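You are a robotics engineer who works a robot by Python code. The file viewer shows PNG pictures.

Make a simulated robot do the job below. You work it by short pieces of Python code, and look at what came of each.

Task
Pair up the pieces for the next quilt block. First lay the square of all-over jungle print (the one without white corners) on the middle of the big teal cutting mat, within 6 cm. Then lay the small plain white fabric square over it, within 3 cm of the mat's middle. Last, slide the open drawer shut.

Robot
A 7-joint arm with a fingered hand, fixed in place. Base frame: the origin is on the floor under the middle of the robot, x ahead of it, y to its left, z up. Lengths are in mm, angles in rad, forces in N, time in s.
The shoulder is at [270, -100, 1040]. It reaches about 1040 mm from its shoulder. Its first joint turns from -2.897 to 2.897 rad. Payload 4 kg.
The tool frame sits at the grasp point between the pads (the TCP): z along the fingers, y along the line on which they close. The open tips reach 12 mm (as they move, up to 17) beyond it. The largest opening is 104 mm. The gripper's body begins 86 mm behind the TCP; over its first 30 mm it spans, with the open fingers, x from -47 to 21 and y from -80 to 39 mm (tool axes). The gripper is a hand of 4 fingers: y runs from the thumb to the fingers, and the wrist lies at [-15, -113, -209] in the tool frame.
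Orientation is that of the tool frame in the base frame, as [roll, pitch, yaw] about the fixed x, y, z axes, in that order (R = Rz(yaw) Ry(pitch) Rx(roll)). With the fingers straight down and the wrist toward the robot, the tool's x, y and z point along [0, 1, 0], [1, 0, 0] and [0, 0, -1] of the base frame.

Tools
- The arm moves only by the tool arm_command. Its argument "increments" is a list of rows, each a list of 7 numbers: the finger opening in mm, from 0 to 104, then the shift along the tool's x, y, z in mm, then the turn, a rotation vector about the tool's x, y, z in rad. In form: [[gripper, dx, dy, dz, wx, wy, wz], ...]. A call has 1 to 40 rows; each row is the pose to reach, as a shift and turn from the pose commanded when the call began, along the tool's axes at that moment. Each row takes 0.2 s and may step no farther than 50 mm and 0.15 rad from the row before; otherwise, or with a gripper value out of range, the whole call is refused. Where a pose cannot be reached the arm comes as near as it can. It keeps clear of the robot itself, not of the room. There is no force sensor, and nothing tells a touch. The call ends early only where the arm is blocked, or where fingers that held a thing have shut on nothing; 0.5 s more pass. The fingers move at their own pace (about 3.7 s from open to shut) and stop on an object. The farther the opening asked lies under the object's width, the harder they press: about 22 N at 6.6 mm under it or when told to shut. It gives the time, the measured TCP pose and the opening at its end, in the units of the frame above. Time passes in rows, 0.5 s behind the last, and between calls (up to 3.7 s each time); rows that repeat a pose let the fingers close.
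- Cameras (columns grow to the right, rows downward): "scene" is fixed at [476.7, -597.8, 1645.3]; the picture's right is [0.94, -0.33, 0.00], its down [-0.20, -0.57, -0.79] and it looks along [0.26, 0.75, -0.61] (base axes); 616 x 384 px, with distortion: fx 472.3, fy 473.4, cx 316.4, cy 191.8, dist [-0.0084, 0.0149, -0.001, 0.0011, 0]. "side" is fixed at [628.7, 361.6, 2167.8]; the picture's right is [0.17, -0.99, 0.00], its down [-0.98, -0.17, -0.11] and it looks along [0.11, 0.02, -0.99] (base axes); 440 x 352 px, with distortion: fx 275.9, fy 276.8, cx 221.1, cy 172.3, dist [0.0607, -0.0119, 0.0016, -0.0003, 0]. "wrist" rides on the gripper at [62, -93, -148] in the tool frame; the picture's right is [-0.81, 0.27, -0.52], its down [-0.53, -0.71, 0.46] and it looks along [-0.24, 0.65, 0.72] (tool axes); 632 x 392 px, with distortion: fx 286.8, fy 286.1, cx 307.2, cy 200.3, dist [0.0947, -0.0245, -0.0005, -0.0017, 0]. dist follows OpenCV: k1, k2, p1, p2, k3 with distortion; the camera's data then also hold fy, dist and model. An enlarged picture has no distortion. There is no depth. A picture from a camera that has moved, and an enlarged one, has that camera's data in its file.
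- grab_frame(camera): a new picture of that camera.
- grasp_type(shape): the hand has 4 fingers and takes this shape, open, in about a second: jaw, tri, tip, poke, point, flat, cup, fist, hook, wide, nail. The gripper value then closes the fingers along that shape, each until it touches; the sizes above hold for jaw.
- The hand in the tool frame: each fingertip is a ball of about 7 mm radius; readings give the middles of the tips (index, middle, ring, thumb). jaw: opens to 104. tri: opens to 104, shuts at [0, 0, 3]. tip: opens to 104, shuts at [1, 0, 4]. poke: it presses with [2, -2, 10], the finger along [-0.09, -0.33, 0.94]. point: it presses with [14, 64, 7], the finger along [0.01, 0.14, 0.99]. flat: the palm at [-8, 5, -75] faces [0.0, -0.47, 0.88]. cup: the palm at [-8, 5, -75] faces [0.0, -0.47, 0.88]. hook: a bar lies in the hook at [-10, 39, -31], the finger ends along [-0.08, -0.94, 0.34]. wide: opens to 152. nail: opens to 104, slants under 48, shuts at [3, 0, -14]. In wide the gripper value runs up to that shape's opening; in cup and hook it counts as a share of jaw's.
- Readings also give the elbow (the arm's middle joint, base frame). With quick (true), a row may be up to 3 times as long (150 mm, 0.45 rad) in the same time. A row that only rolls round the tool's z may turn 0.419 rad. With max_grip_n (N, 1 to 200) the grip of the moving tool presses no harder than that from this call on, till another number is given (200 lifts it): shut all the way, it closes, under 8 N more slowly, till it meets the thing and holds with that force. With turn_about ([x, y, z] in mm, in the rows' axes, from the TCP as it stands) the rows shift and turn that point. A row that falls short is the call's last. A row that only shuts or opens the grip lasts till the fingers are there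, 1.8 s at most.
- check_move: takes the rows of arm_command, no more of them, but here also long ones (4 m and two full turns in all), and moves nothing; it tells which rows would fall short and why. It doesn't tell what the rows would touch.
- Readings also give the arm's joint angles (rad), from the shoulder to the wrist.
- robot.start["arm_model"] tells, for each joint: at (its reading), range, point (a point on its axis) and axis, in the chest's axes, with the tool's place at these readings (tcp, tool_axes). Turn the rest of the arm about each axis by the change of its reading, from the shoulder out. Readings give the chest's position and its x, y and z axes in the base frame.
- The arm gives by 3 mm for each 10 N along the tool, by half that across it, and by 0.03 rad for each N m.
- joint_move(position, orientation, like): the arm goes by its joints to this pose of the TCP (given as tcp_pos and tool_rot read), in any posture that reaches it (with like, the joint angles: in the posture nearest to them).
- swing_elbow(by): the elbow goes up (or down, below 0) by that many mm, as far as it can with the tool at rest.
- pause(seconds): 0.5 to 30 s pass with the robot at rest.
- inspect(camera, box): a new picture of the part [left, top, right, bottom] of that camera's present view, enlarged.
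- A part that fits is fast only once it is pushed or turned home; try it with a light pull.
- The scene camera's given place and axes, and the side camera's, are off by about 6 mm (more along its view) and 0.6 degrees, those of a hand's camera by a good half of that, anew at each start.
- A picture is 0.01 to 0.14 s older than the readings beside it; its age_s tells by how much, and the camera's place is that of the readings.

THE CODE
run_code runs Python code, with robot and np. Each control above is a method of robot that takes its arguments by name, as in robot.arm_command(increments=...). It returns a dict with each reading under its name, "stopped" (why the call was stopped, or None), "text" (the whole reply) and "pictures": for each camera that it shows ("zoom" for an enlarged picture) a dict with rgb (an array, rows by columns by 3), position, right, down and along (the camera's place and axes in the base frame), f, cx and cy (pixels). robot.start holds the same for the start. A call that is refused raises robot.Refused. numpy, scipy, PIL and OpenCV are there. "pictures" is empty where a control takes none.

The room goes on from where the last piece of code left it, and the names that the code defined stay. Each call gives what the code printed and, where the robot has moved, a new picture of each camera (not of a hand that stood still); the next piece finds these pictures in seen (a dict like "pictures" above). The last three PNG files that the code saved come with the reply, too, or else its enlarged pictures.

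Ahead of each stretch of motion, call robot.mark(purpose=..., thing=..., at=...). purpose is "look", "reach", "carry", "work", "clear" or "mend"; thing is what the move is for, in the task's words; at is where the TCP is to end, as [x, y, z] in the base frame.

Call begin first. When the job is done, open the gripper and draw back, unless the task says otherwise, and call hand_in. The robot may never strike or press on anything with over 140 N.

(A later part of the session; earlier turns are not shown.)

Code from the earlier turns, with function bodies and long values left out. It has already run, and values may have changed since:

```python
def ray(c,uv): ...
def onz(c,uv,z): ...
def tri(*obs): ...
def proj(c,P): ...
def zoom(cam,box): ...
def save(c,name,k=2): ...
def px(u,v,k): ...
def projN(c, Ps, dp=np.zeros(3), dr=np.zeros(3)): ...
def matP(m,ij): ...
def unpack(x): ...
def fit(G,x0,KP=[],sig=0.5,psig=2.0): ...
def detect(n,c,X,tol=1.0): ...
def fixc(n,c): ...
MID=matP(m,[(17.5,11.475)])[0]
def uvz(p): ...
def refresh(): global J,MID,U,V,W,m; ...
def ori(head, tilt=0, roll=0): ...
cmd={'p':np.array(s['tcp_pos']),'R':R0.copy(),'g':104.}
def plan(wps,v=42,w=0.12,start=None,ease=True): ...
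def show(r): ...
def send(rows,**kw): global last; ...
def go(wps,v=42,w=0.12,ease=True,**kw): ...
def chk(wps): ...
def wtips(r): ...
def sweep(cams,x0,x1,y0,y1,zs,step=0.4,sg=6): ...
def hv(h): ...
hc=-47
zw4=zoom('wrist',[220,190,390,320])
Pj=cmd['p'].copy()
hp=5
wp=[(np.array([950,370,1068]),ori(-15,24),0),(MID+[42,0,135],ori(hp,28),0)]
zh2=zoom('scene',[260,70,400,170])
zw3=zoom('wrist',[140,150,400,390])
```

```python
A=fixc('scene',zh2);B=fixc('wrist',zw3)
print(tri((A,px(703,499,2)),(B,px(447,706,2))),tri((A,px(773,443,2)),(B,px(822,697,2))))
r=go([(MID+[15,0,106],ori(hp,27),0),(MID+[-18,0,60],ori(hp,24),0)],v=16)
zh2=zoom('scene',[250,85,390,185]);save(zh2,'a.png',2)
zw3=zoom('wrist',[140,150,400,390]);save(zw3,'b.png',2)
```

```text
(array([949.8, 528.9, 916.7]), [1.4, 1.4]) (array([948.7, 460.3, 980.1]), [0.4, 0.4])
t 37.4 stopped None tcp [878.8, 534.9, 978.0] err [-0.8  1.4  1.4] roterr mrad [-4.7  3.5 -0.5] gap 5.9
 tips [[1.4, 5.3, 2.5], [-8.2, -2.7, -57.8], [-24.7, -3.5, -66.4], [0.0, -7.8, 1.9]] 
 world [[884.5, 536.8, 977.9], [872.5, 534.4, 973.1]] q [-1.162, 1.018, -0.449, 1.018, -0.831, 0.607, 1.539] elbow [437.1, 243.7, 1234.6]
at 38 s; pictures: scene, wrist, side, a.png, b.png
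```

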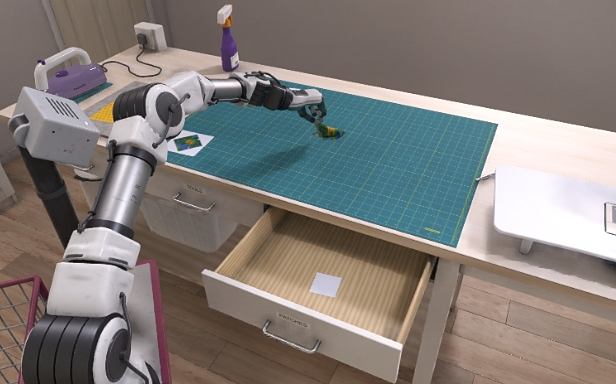

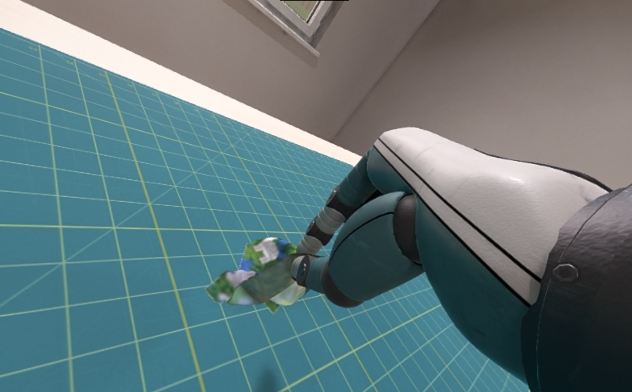

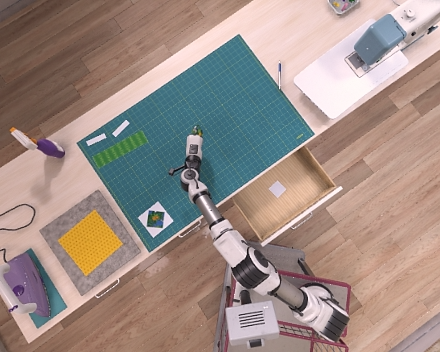

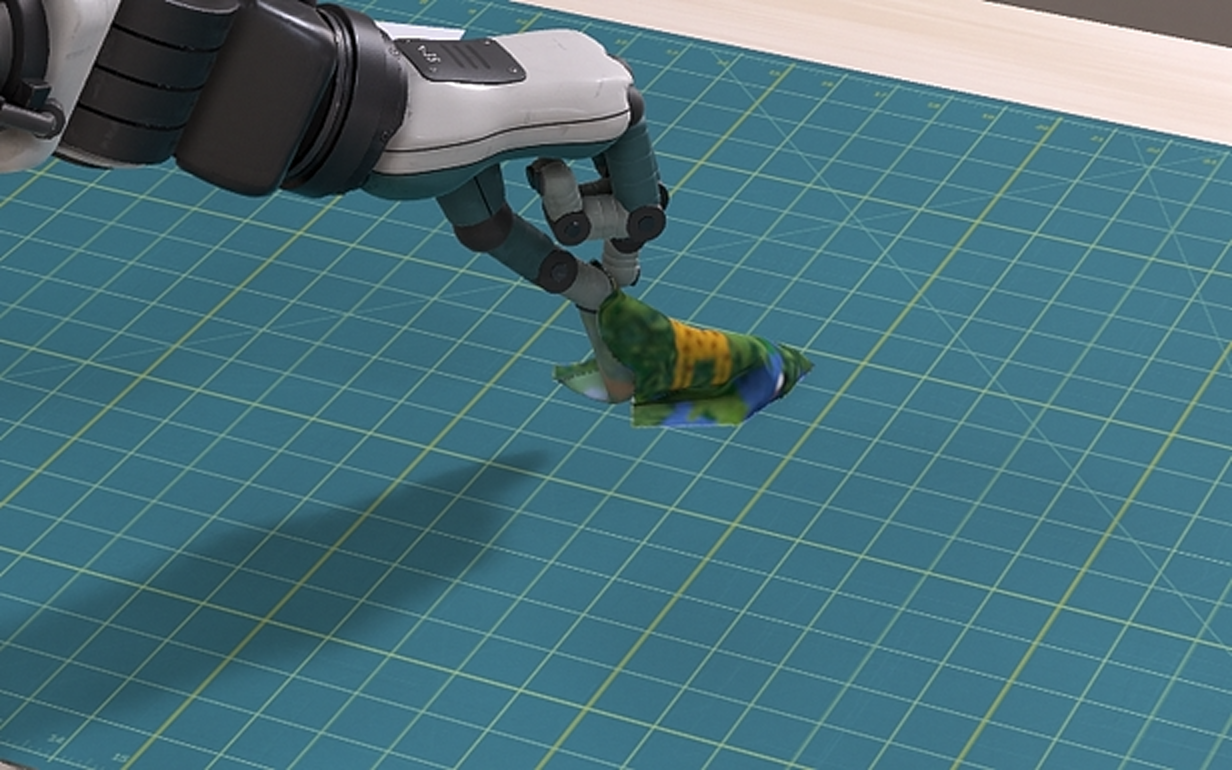

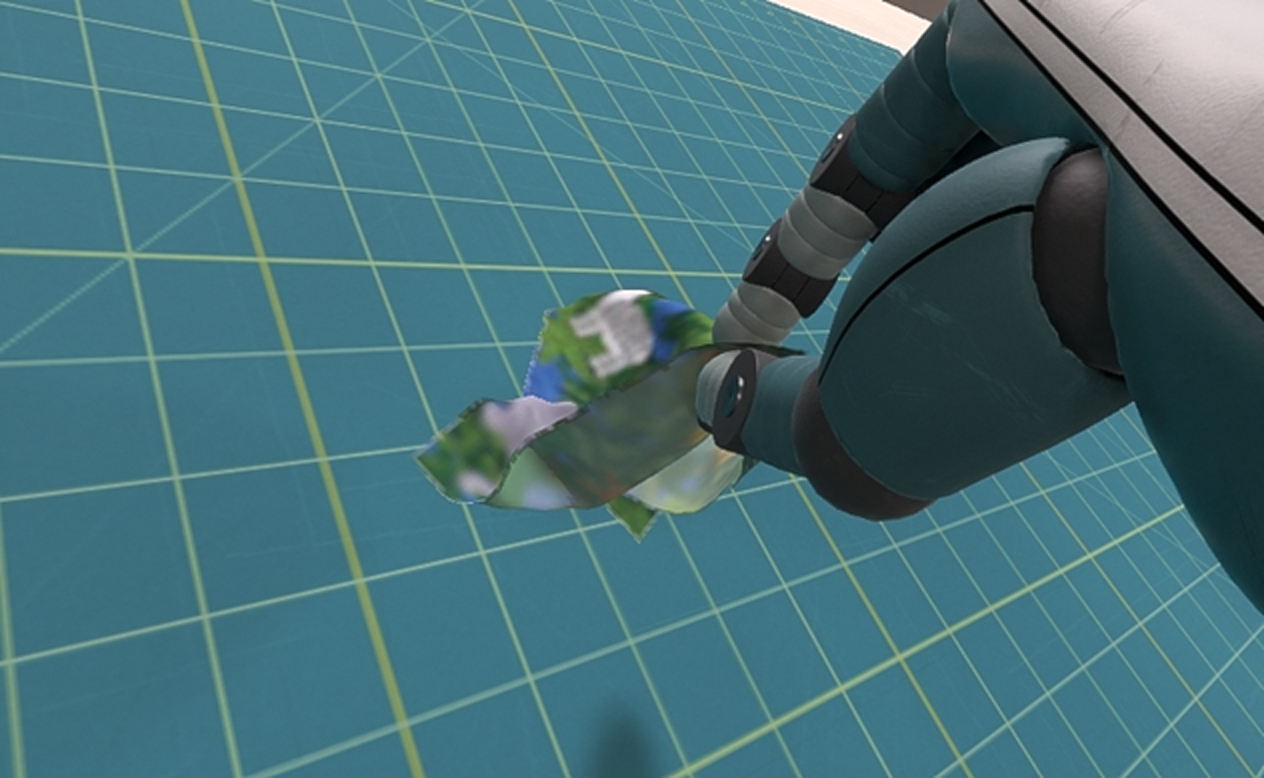

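```python
A=fixc('scene',zh2);B=fixc('wrist',zw3)
print('j2',tri((A,px(555,366,2)),(B,px(416,457,2))),'j4',tri((A,px(633,427,2)),(B,px(639,541,2))),'j3',tri((A,px(814,367,2)),(B,px(546,312,2))))
for n,a in [('j2',(416,457)),('j4',(639,541)),('j3',(546,312))]: print(n,onz(B,px(*a,2),917))
for n,a in [('j2',(555,366)),('j4',(633,427)),('j3',(814,367))]: print(n,onz(A,px(*a,2),917))
q0=zoom('scene',[300,108,360,148]);save(q0,'a.png',2)
q1=zoom('wrist',[195,220,330,320]);save(q1,'b.png',2)
q2=zoom('side',[170,110,225,155]);save(q2,'c.png',2)
```

```text
j2 (array([873.7, 573.6, 916.8]), [0.4, 0.4]) j4 (array([886.8, 520.8, 916.2]), [0.1, 0.1]) j3 (array([976.1, 562. , 894.8]), [6.3, 6.3])
j2 [874.1 573.6 917. ]
j4 [886.2 521.1 917. ]
j3 [937.1 564.2 917. ]
j2 [873.1 572.7 917. ]
j4 [886.2 519.5 917. ]
j3 [968.3 536.6 917. ]
at 43 s; pictures: a.png, b.png, c.png
```

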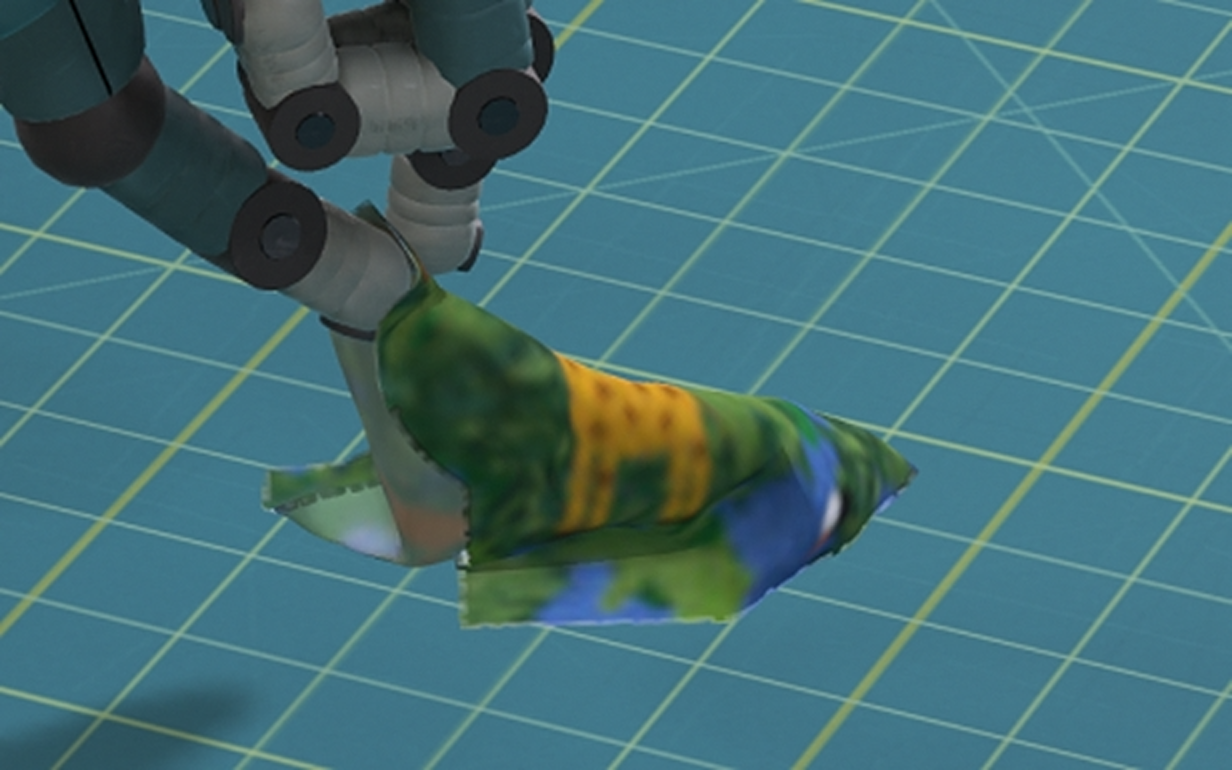

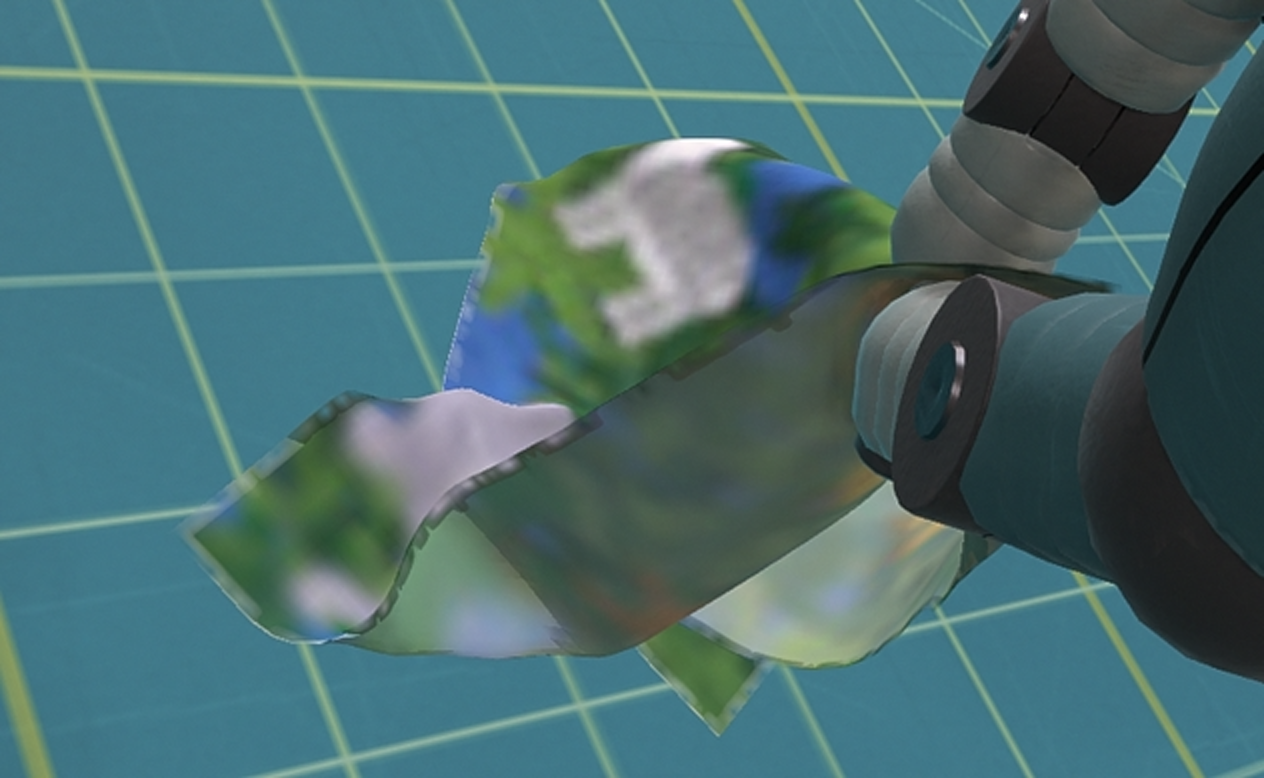

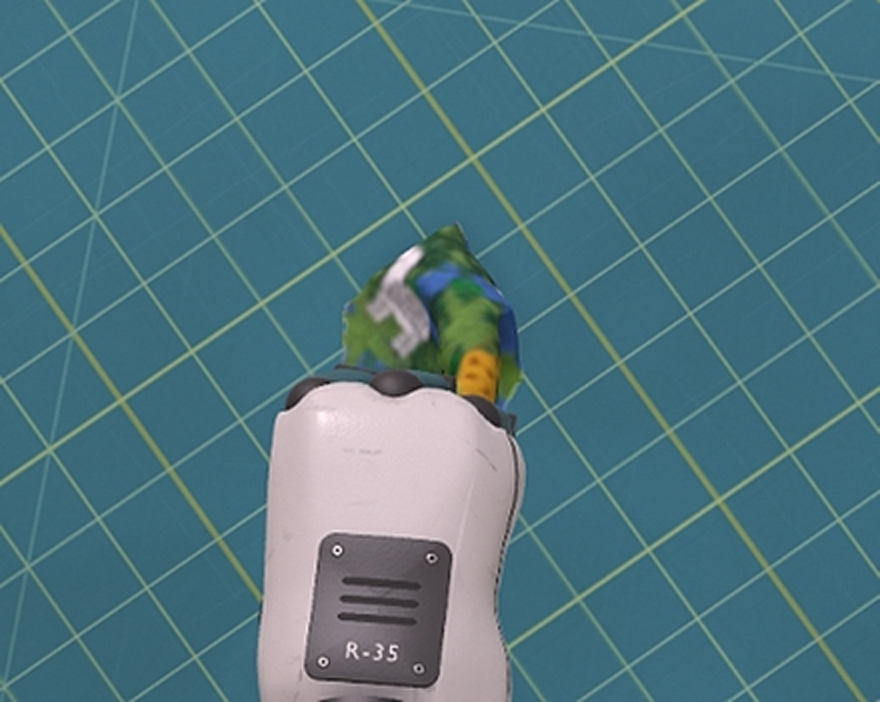

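```python
robot.mark(purpose='mend',thing='square of all-over jungle print',at=(MID+[28,0,95]).round(1).tolist())
r=go([(MID+[2,0,86],ori(hp,20),0),(MID+[28,0,95],ori(hp,14),0)],v=16)
def look(sb=[285,95,375,155],wb=[140,170,400,380]):
    global A,B
    a=zoom('scene',sb);save(a,'a.png',2);b=zoom('wrist',wb);save(b,'b.png',2)
    A=fixc('scene',a);B=fixc('wrist',b)
look()
```

```text
t 44.8 stopped None tcp [925.1, 532.6, 1013.5] err [-0.5 -0.9  1.9] roterr mrad [-0.3 -2.  -0.4] gap 5.9
 tips [[1.4, 5.3, 2.5], [-8.2, -2.7, -57.8], [-24.7, -3.5, -66.4], [0.0, -7.8, 1.9]] 
 world [[930.7, 534.5, 1012.4], [918.0, 532.0, 1009.8]] q [-0.923, 1.145, -0.154, 0.503, -0.604, 0.92, 1.049] elbow [518.3, 219.0, 1177.8]
at 46 s; pictures: scene, wrist, side, a.png, b.png
```

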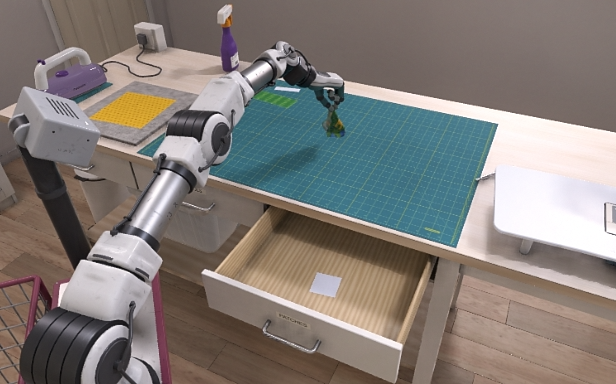

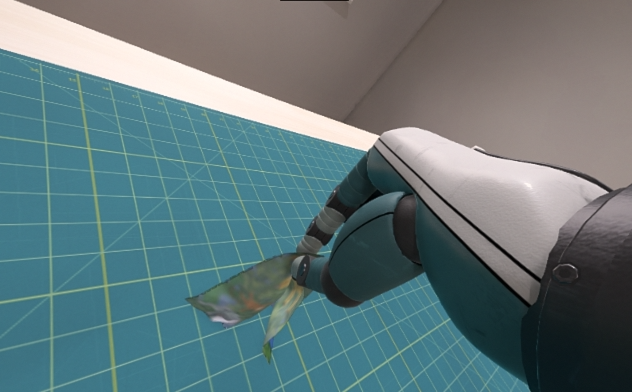

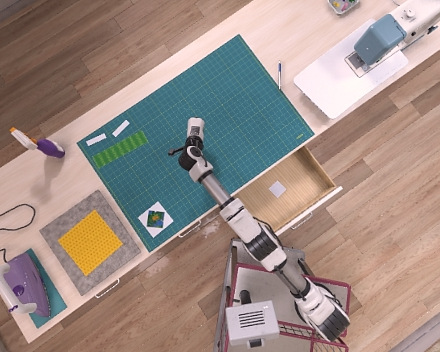

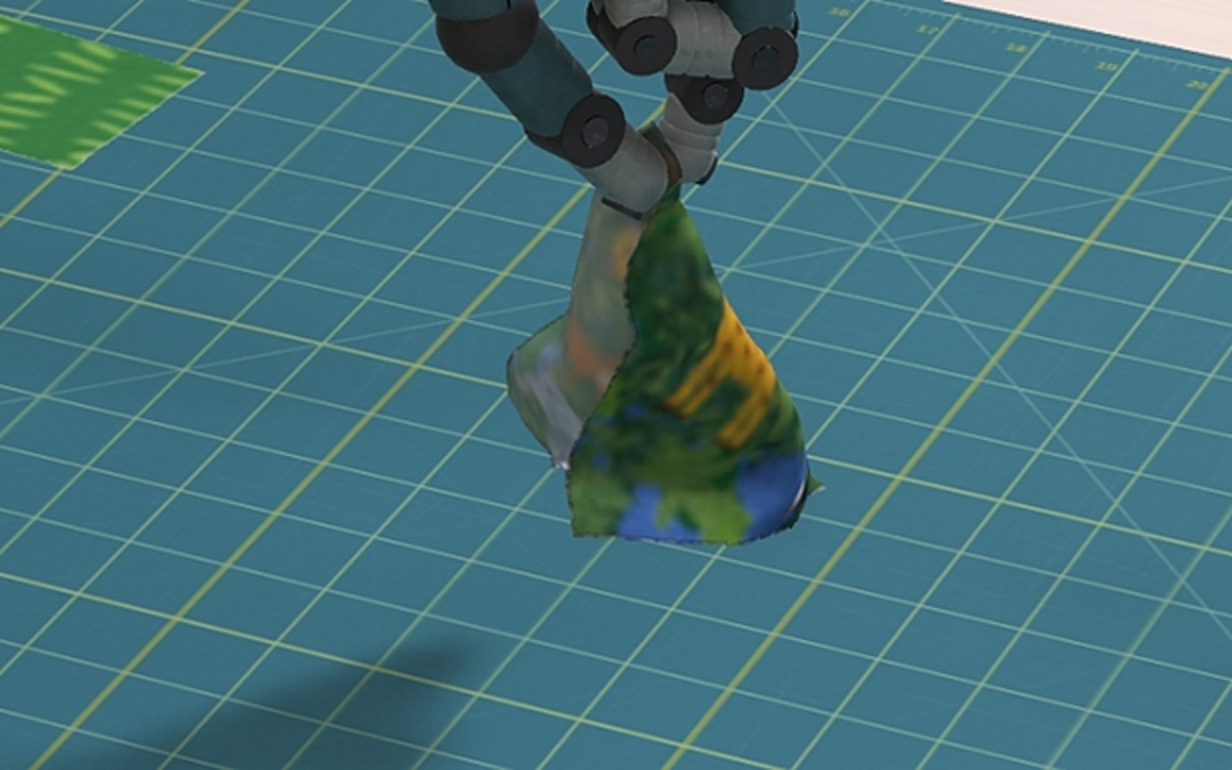

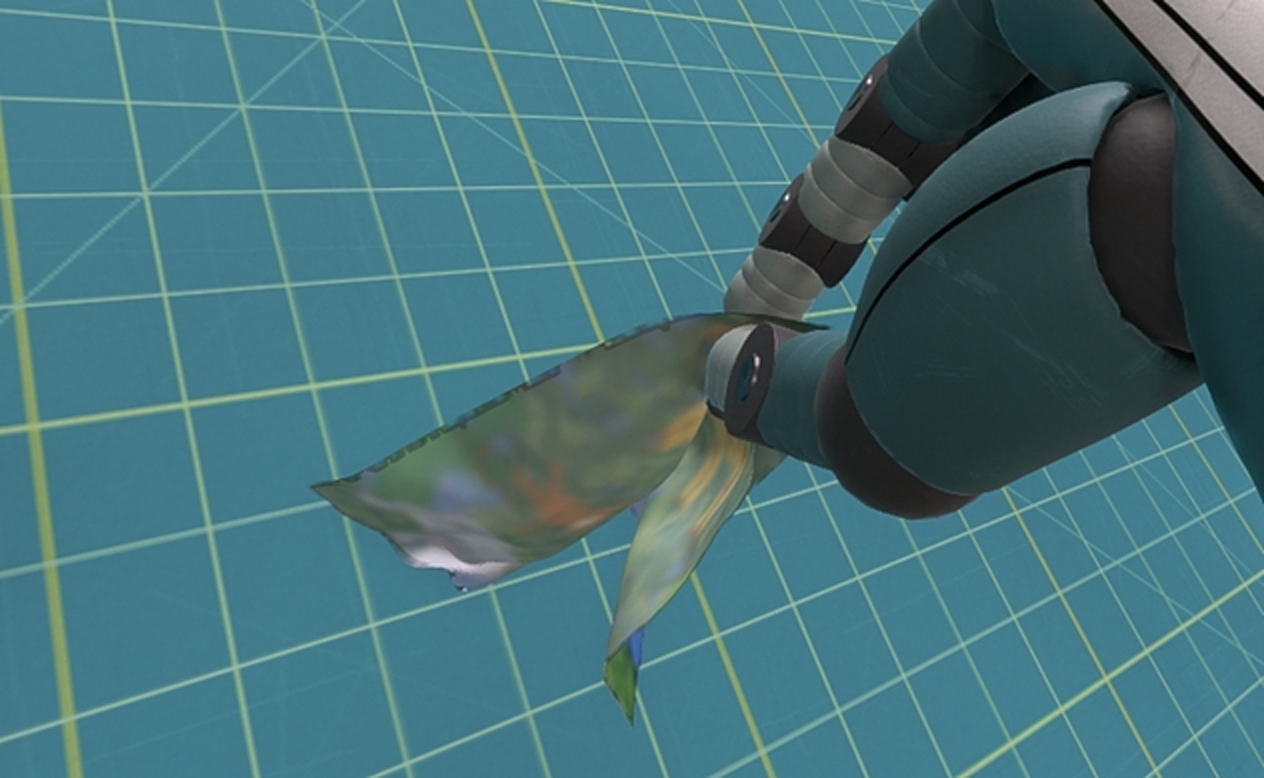

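```python
print('j4',tri((A,px(574,535,2)),(B,px(633,725,2))),'valley',tri((A,px(558,466,2)),(B,px(462,590,2))),'j3',onz(A,px(823,487,2),917))
robot.mark(purpose='carry',thing='square of all-over jungle print',at=[848,562,930])
r=go([(np.array([922,556,998.]),ori(hp,14),0),(np.array([905,570,972.]),ori(hp,14),0)],v=14)
look([275,100,365,160])
q2=zoom('side',[165,110,225,158]);save(q2,'c.png',2)
```

```text
j4 (array([894.5, 503.3, 937.4]), [0.1, 0.1]) valley (array([904.5, 542.5, 930.9]), [0.9, 0.9]) j3 [969.  534.4 917. ]
t 46.9 stopped None tcp [922.7, 550.9, 1002.5] err [ 17.7 -19.1  30.5] roterr mrad [-0.3 -0.   0.1] gap 5.9
 tips [[1.4, 5.3, 2.5], [-8.2, -2.7, -57.8], [-24.7, -3.5, -66.4], [0.0, -7.8, 1.9]] 
 world [[928.3, 552.8, 1001.4], [915.6, 550.3, 998.8]] q [-0.913, 1.307, -0.127, 0.187, -0.574, 1.059, 0.967] elbow [528.7, 227.7, 1113.8]
at 47 s; pictures: scene, wrist, side, a.png, b.png, c.png
```

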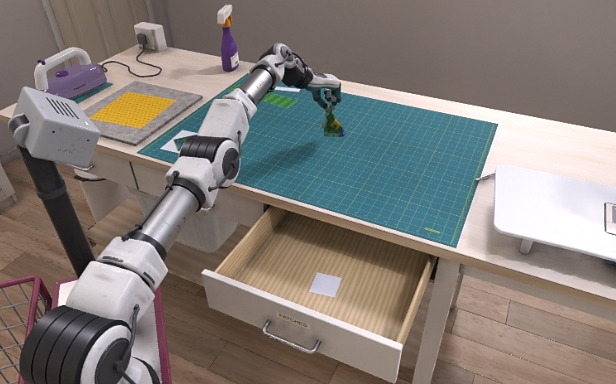

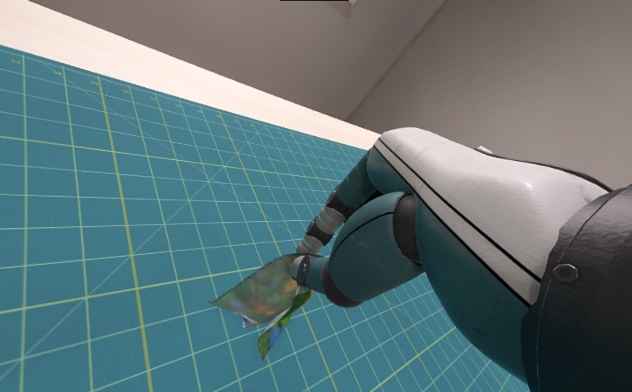

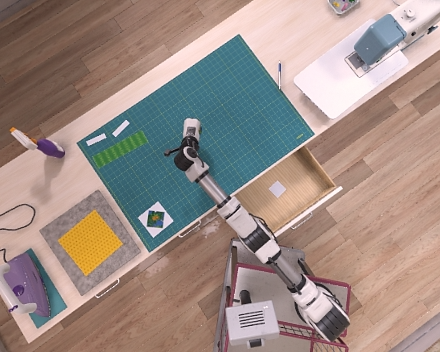

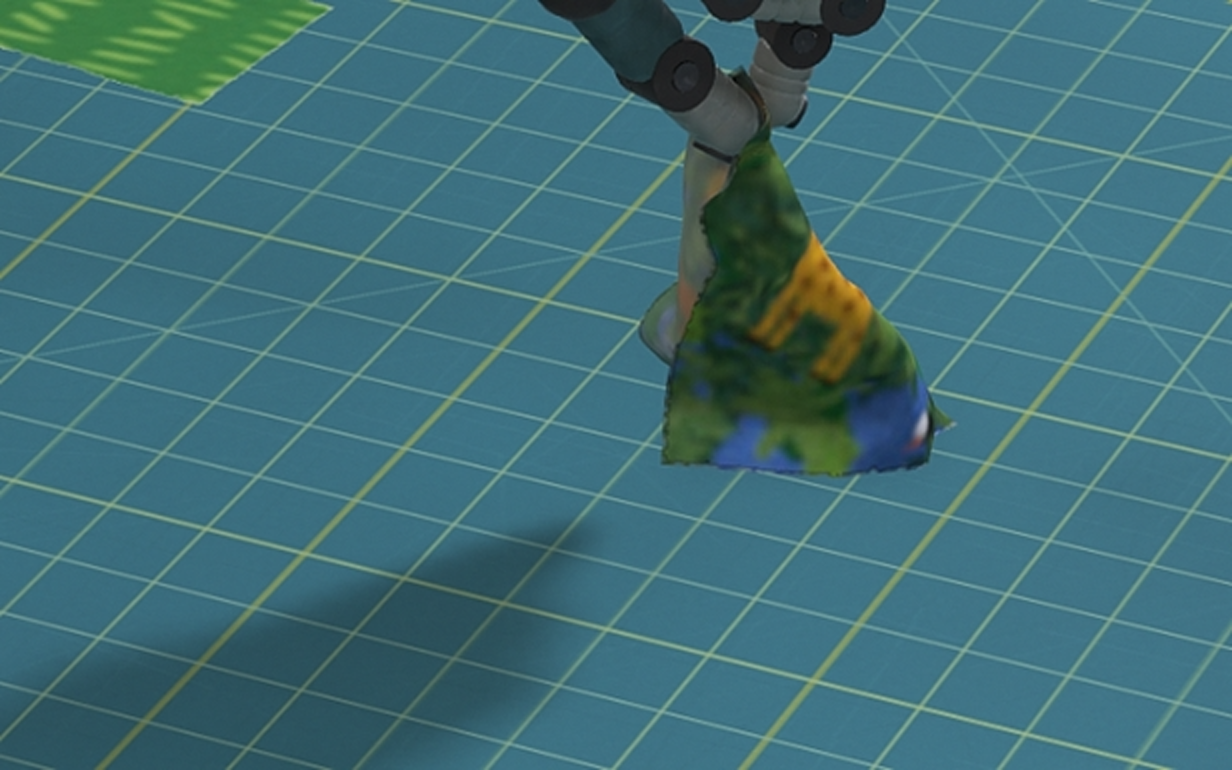

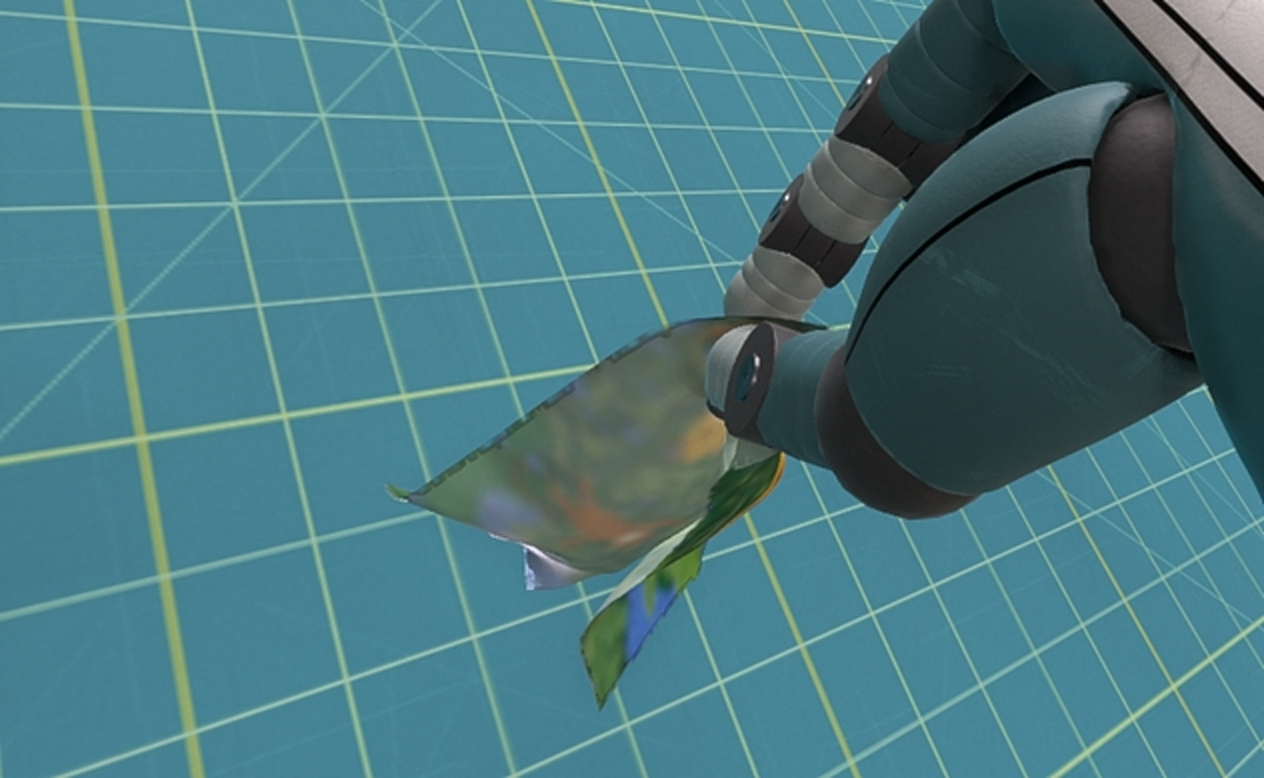

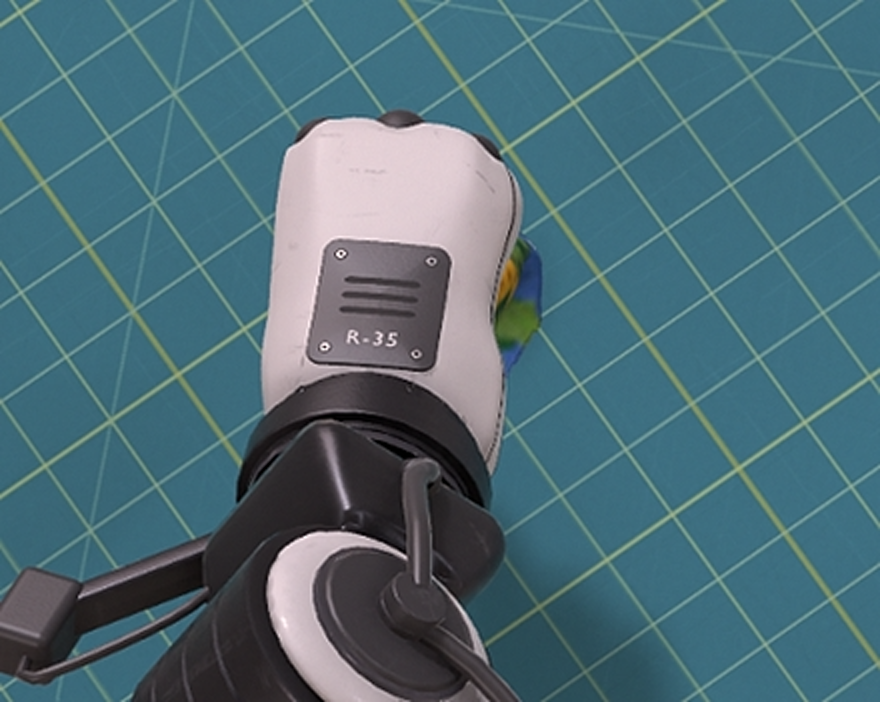

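```python
print(last['text'])
print(robot.check_move(increments=[[0,0,0,0,0,0,0]])['text'])
print('j4',tri((A,px(663,462,2)),(B,px(601,709,2))),'j3',onz(A,px(955,424,2),917))
for z in (917,925,935,945): p=onz(B,px(388,486,2),z);print(p,projN(A,p)*2)
```

```text
time_s: 46.9
tcp_pos: [922.7, 550.9, 1002.5]
tool_rot: [2.897, 0.0, 1.658]
finger_gap: 5.9
shape: tip
fingertips: [[1.4, 5.3, 2.5], [-8.2, -2.7, -57.8], [-24.7, -3.5, -66.4], [0.0, -7.8, 1.9]]
joint angles: [-0.913, 1.307, -0.127, 0.187, -0.574, 1.059, 0.967]
elbow: [528.7, 227.7, 1113.8]
out of reach, approached as far as the arm can: row 3 (row 3: the arm is stretched; short by 5.0 mm and 0.0 rad)
joints allow a turn about the tool's z of: [0.0, 0.0]
chest position: [272.8, 0.7, 1039.0]
chest axes: [[1.0, -0.0001, -0.0018], [0.0001, 1.0, -0.0009], [0.0018, 0.0009, 1.0]]
every row is in reach
fingertips at the last pose, as now bent (base frame): [[927.0, 552.0, 1001.0], [905.0, 541.0, 1058.0], [904.0, 523.0, 1065.0], [914.0, 549.0, 998.0]]
j4 (array([893.3, 526.6, 926.5]), [0.2, 0.2]) j3 [969.5 533.7 917. ]
[914.4 581.3 917. ] [[664.8 368.3]]
[909.6 582.2 925. ] [[645.  340.8]]
[903.7 583.3 935. ] [[619.9 306.2]]
[897.8 584.4 945. ] [[594.6 271.2]]
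at 47 s; pictures: scene, wrist, side
```

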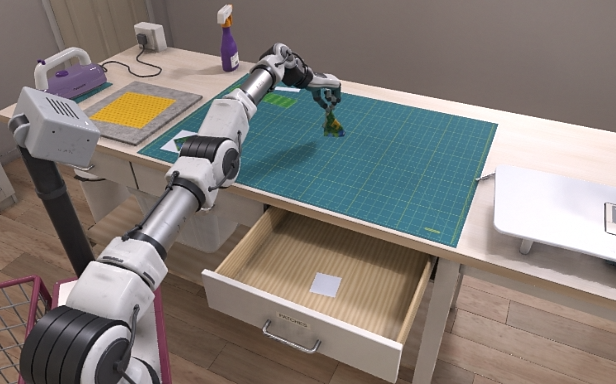

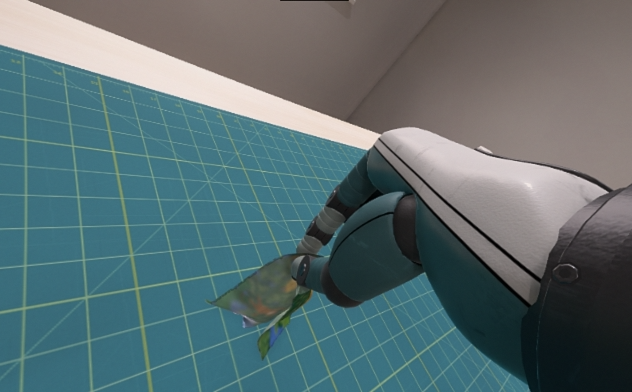

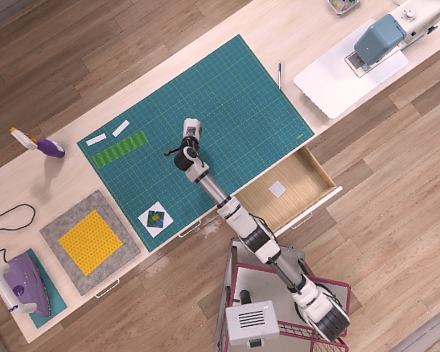

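```python
cmd['p']=np.array(last['tcp_pos'])+[-0.5,-0.5,-1.5]
def go(wps,v=42,w=0.12,ease=True,**kw):
    rows=plan(wps,v,w,ease=ease);t=robot.check_move(increments=rows)['text']
    assert t.startswith('every row is in reach'),t
    return send(rows,**kw)
r=go([(np.array([905,553,978.]),ori(hp+2,15),0),(np.array([868,556,952.]),ori(hp+5,14),0)],v=14)
look([270,100,360,160])
q2=zoom('side',[165,110,225,158]);save(q2,'c.png',2)
```

```text
t 48.9 stopped None tcp [867.2, 556.2, 953.1] err [-0.8  0.2  1.1] roterr mrad [-1.2 -6.4  0.8] gap 5.9
 tips [[1.4, 5.3, 2.5], [-8.2, -2.7, -57.8], [-24.7, -3.5, -66.4], [0.0, -7.8, 1.9]] 
 world [[872.6, 558.6, 952.0], [860.2, 555.0, 949.4]] q [-1.044, 1.051, -0.237, 0.873, -0.677, 0.681, 1.234] elbow [474.0, 229.2, 1217.8]
at 49 s; pictures: scene, wrist, side, a.png, b.png, c.png
```

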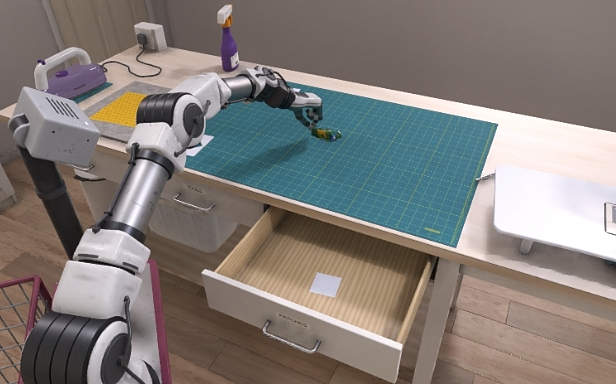

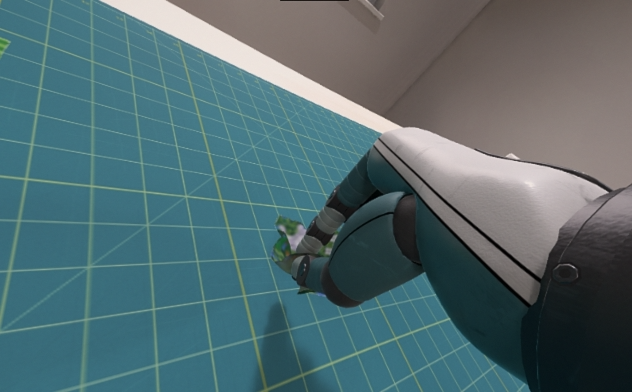

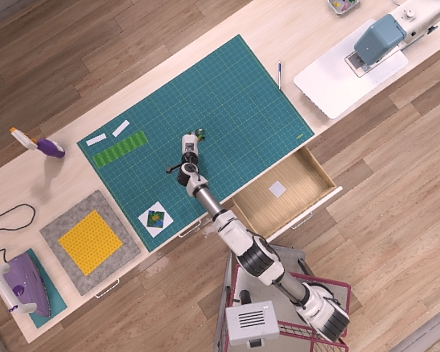

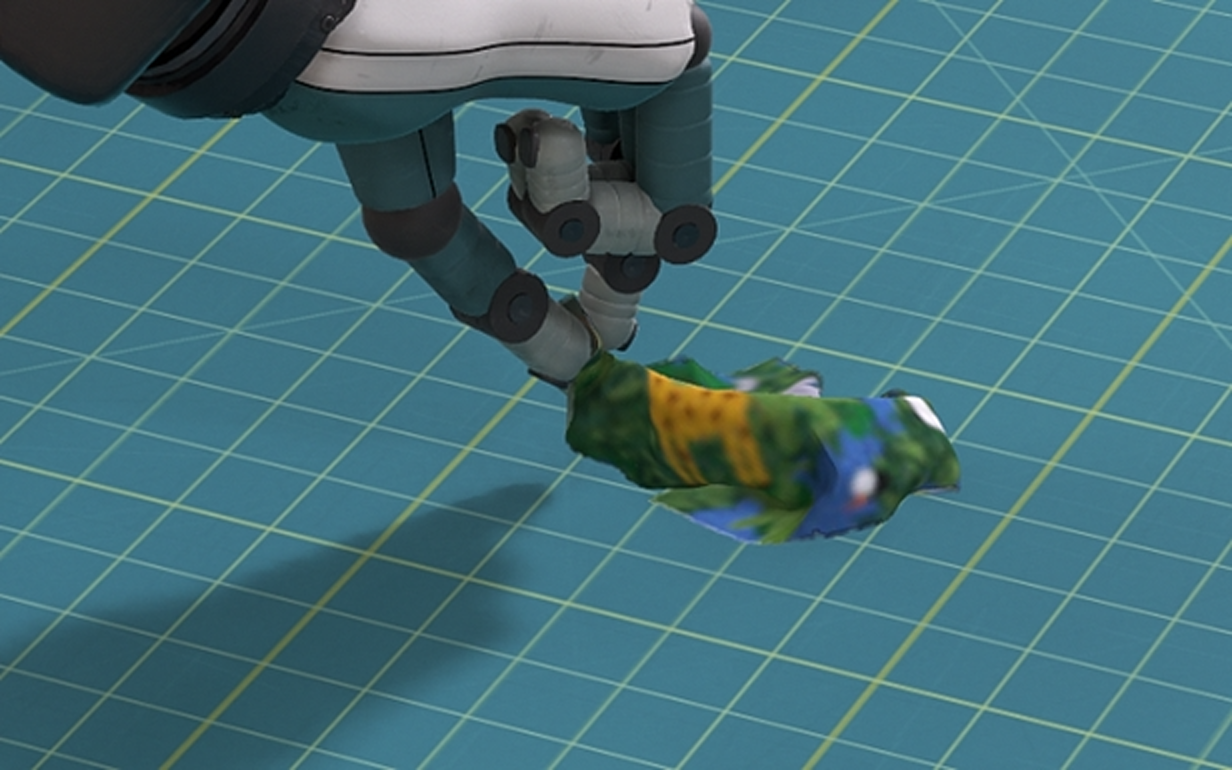

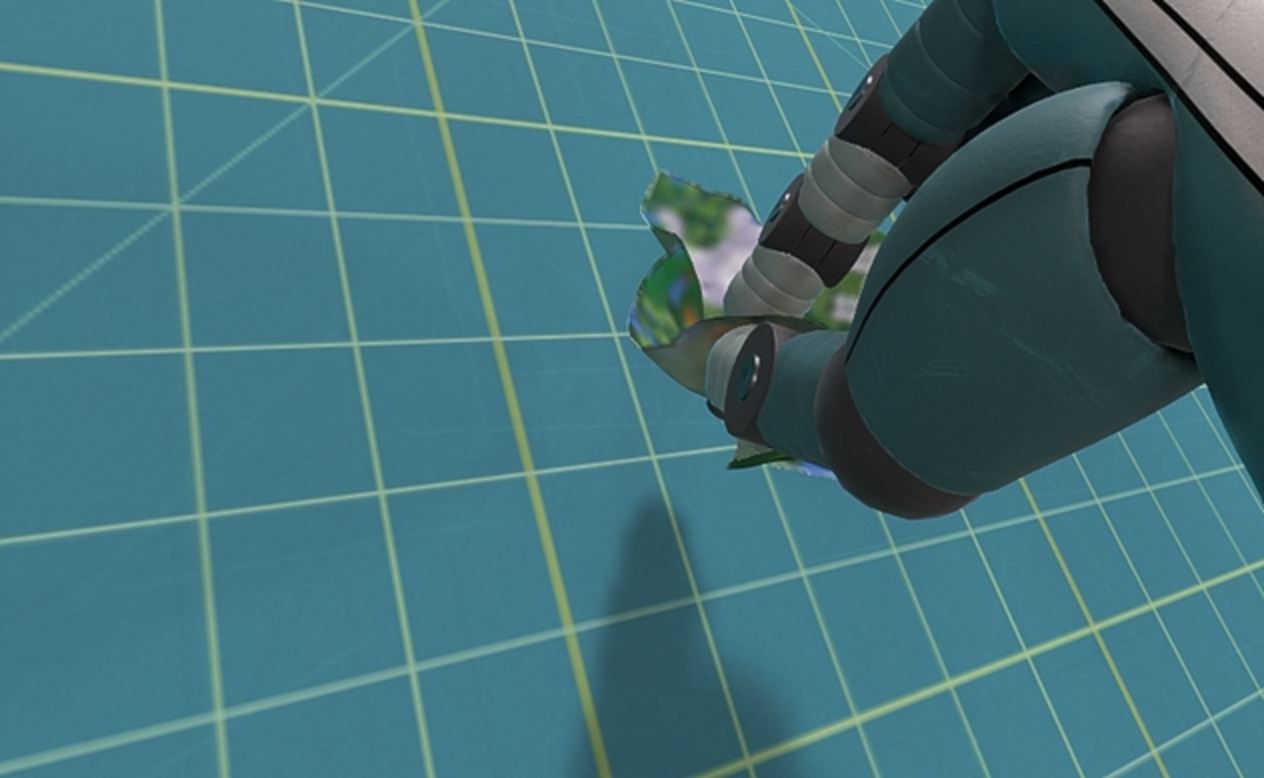

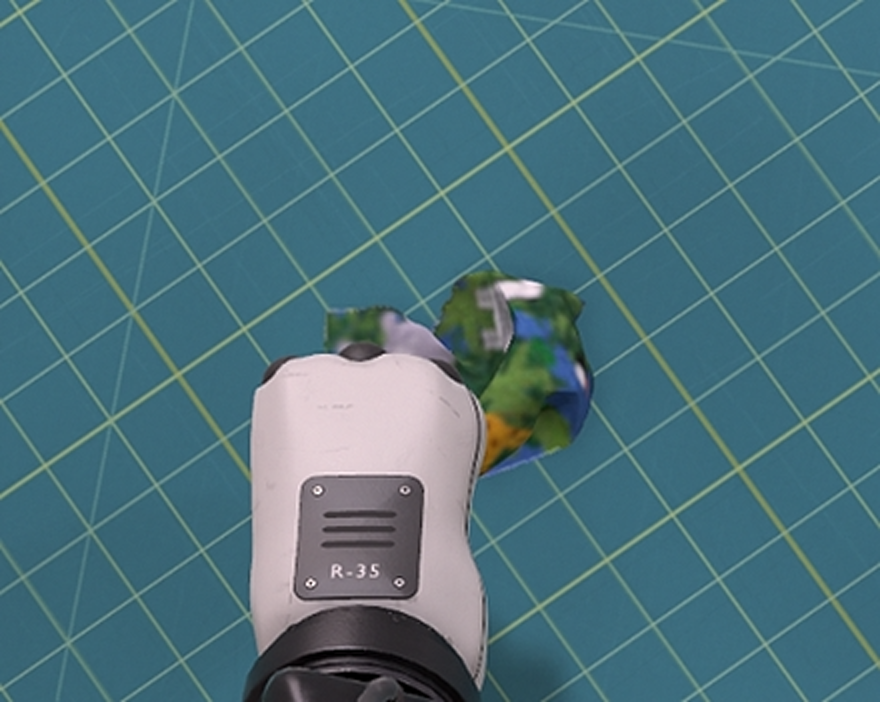

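```python
print('j2',tri((A,px(775,358,2)),(B,px(661,171,2))),'j4',onz(A,px(652,499,2),917),'j3',onz(A,px(960,489,2),917))
robot.mark(purpose='carry',thing='square of all-over jungle print',at=[840,596,934])
r=go([(np.array([840,596,934.]),ori(12,12),0)],v=12)
look([262,100,352,160])
q2=zoom('side',[165,110,225,158]);save(q2,'c.png',2)
```

```text
j2 (array([925.5, 580.2, 918.1]), [0.3, 0.3]) j4 [877.  532.1 917. ] j3 [945.5 511.4 917. ]
t 51.0 stopped None tcp [840.2, 597.4, 934.7] err [0.2 1.4 0.7] roterr mrad [-0.2 -4.7 -1.8] gap 5.9
 tips [[1.4, 5.3, 2.5], [-8.2, -2.7, -57.8], [-24.7, -3.5, -66.4], [0.0, -7.8, 1.9]] 
 world [[845.5, 600.0, 933.4], [833.1, 595.9, 931.2]] q [-1.058, 1.133, -0.183, 0.728, -0.642, 0.759, 1.175] elbow [471.4, 246.6, 1185.8]
at 51 s; pictures: scene, wrist, side, a.png, b.png, c.png
```

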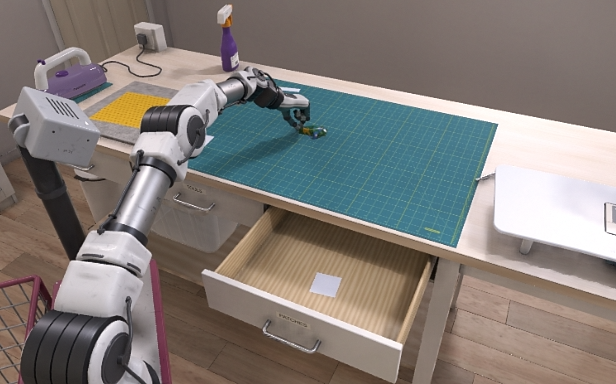

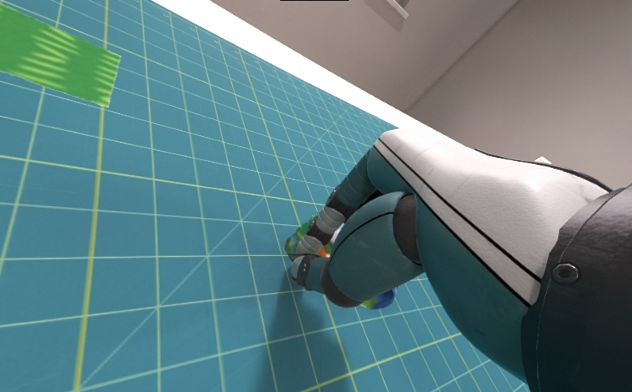

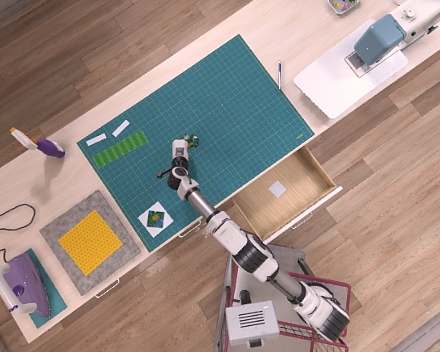

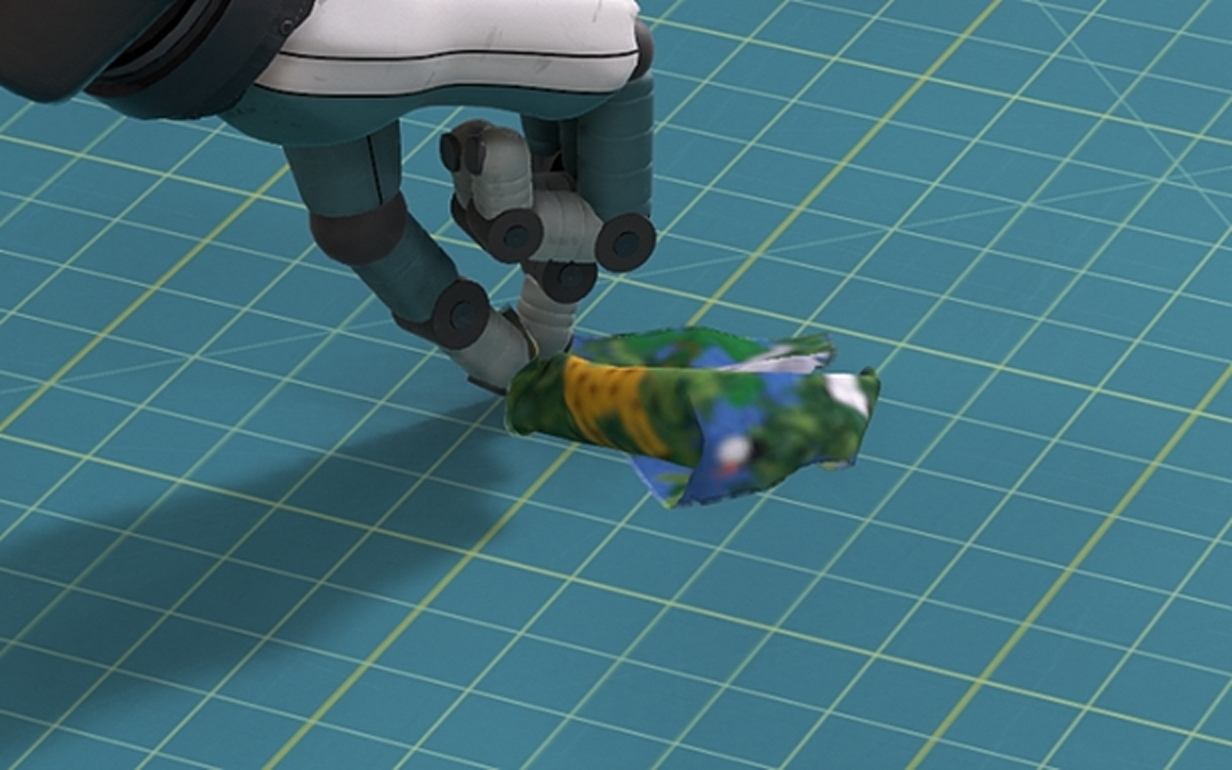

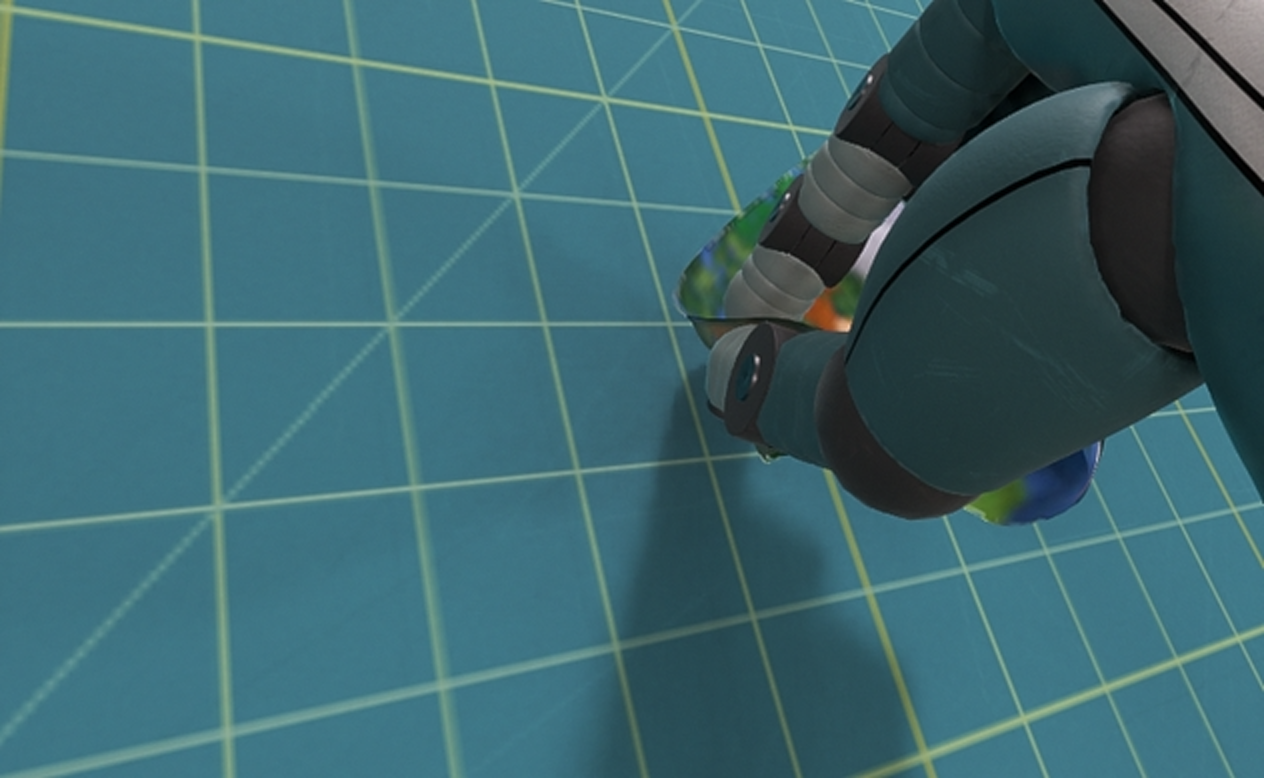

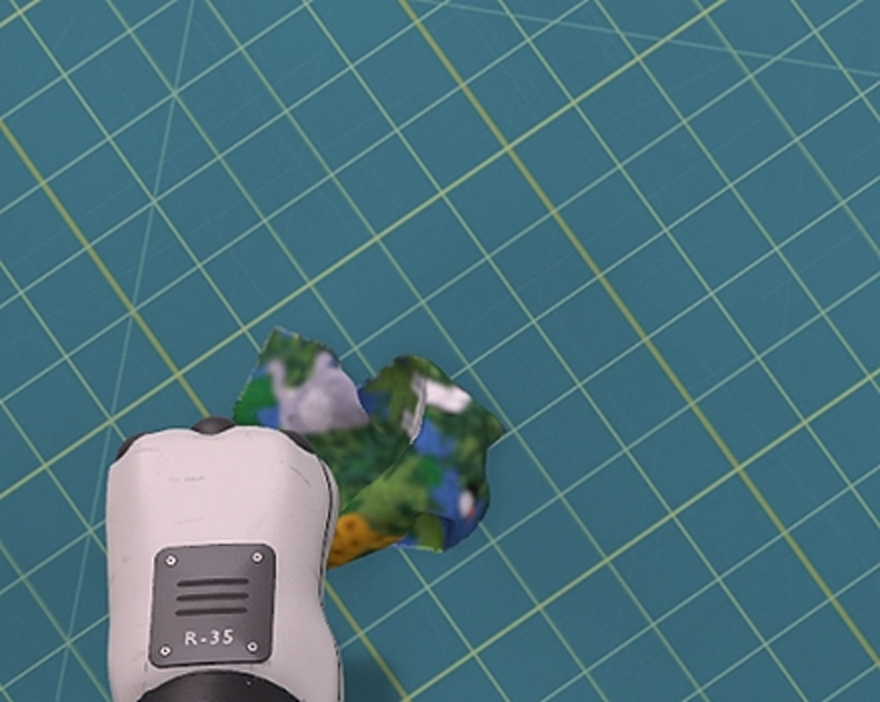

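```python
robot.mark(purpose='clear',thing='square of all-over jungle print',at=[770,540,990])
r=go([(np.array([824,594,935.]),ori(12,10),26),(np.array([808,588,958.]),ori(16,8),38),(np.array([770,540,990.]),ori(40,0),48)],v=25,max_grip_n=12)
def look(sb=[275,105,350,153],wb=[140,120,400,330],db=[162,116,222,164]):
    global A,B,D
    a=zoom('scene',sb);save(a,'a.png',2);b=zoom('wrist',wb);save(b,'b.png',2);d=zoom('side',db);save(d,'c.png',3)
    A=fixc('scene',a);B=fixc('wrist',b);D=fixc('side',d)
look()
```

```text
t 54.7 stopped None tcp [768.1, 540.9, 990.7] err [-1.9  0.9  0.7] roterr mrad [ 2.6 -5.   0.9] gap 46.0
 tips [[-0.1, 29.8, 3.8], [-8.1, -3.3, -48.8], [-24.8, -6.4, -55.9], [-0.6, -30.8, 3.6]] 
 world [[791.0, 559.9, 986.8], [744.9, 520.6, 987.2]] q [-0.817, 0.81, 0.208, 1.154, -0.51, 0.604, 0.55] elbow [492.4, 149.5, 1303.9]
at 55 s; pictures: scene, wrist, side, a.png, b.png, c.png
```

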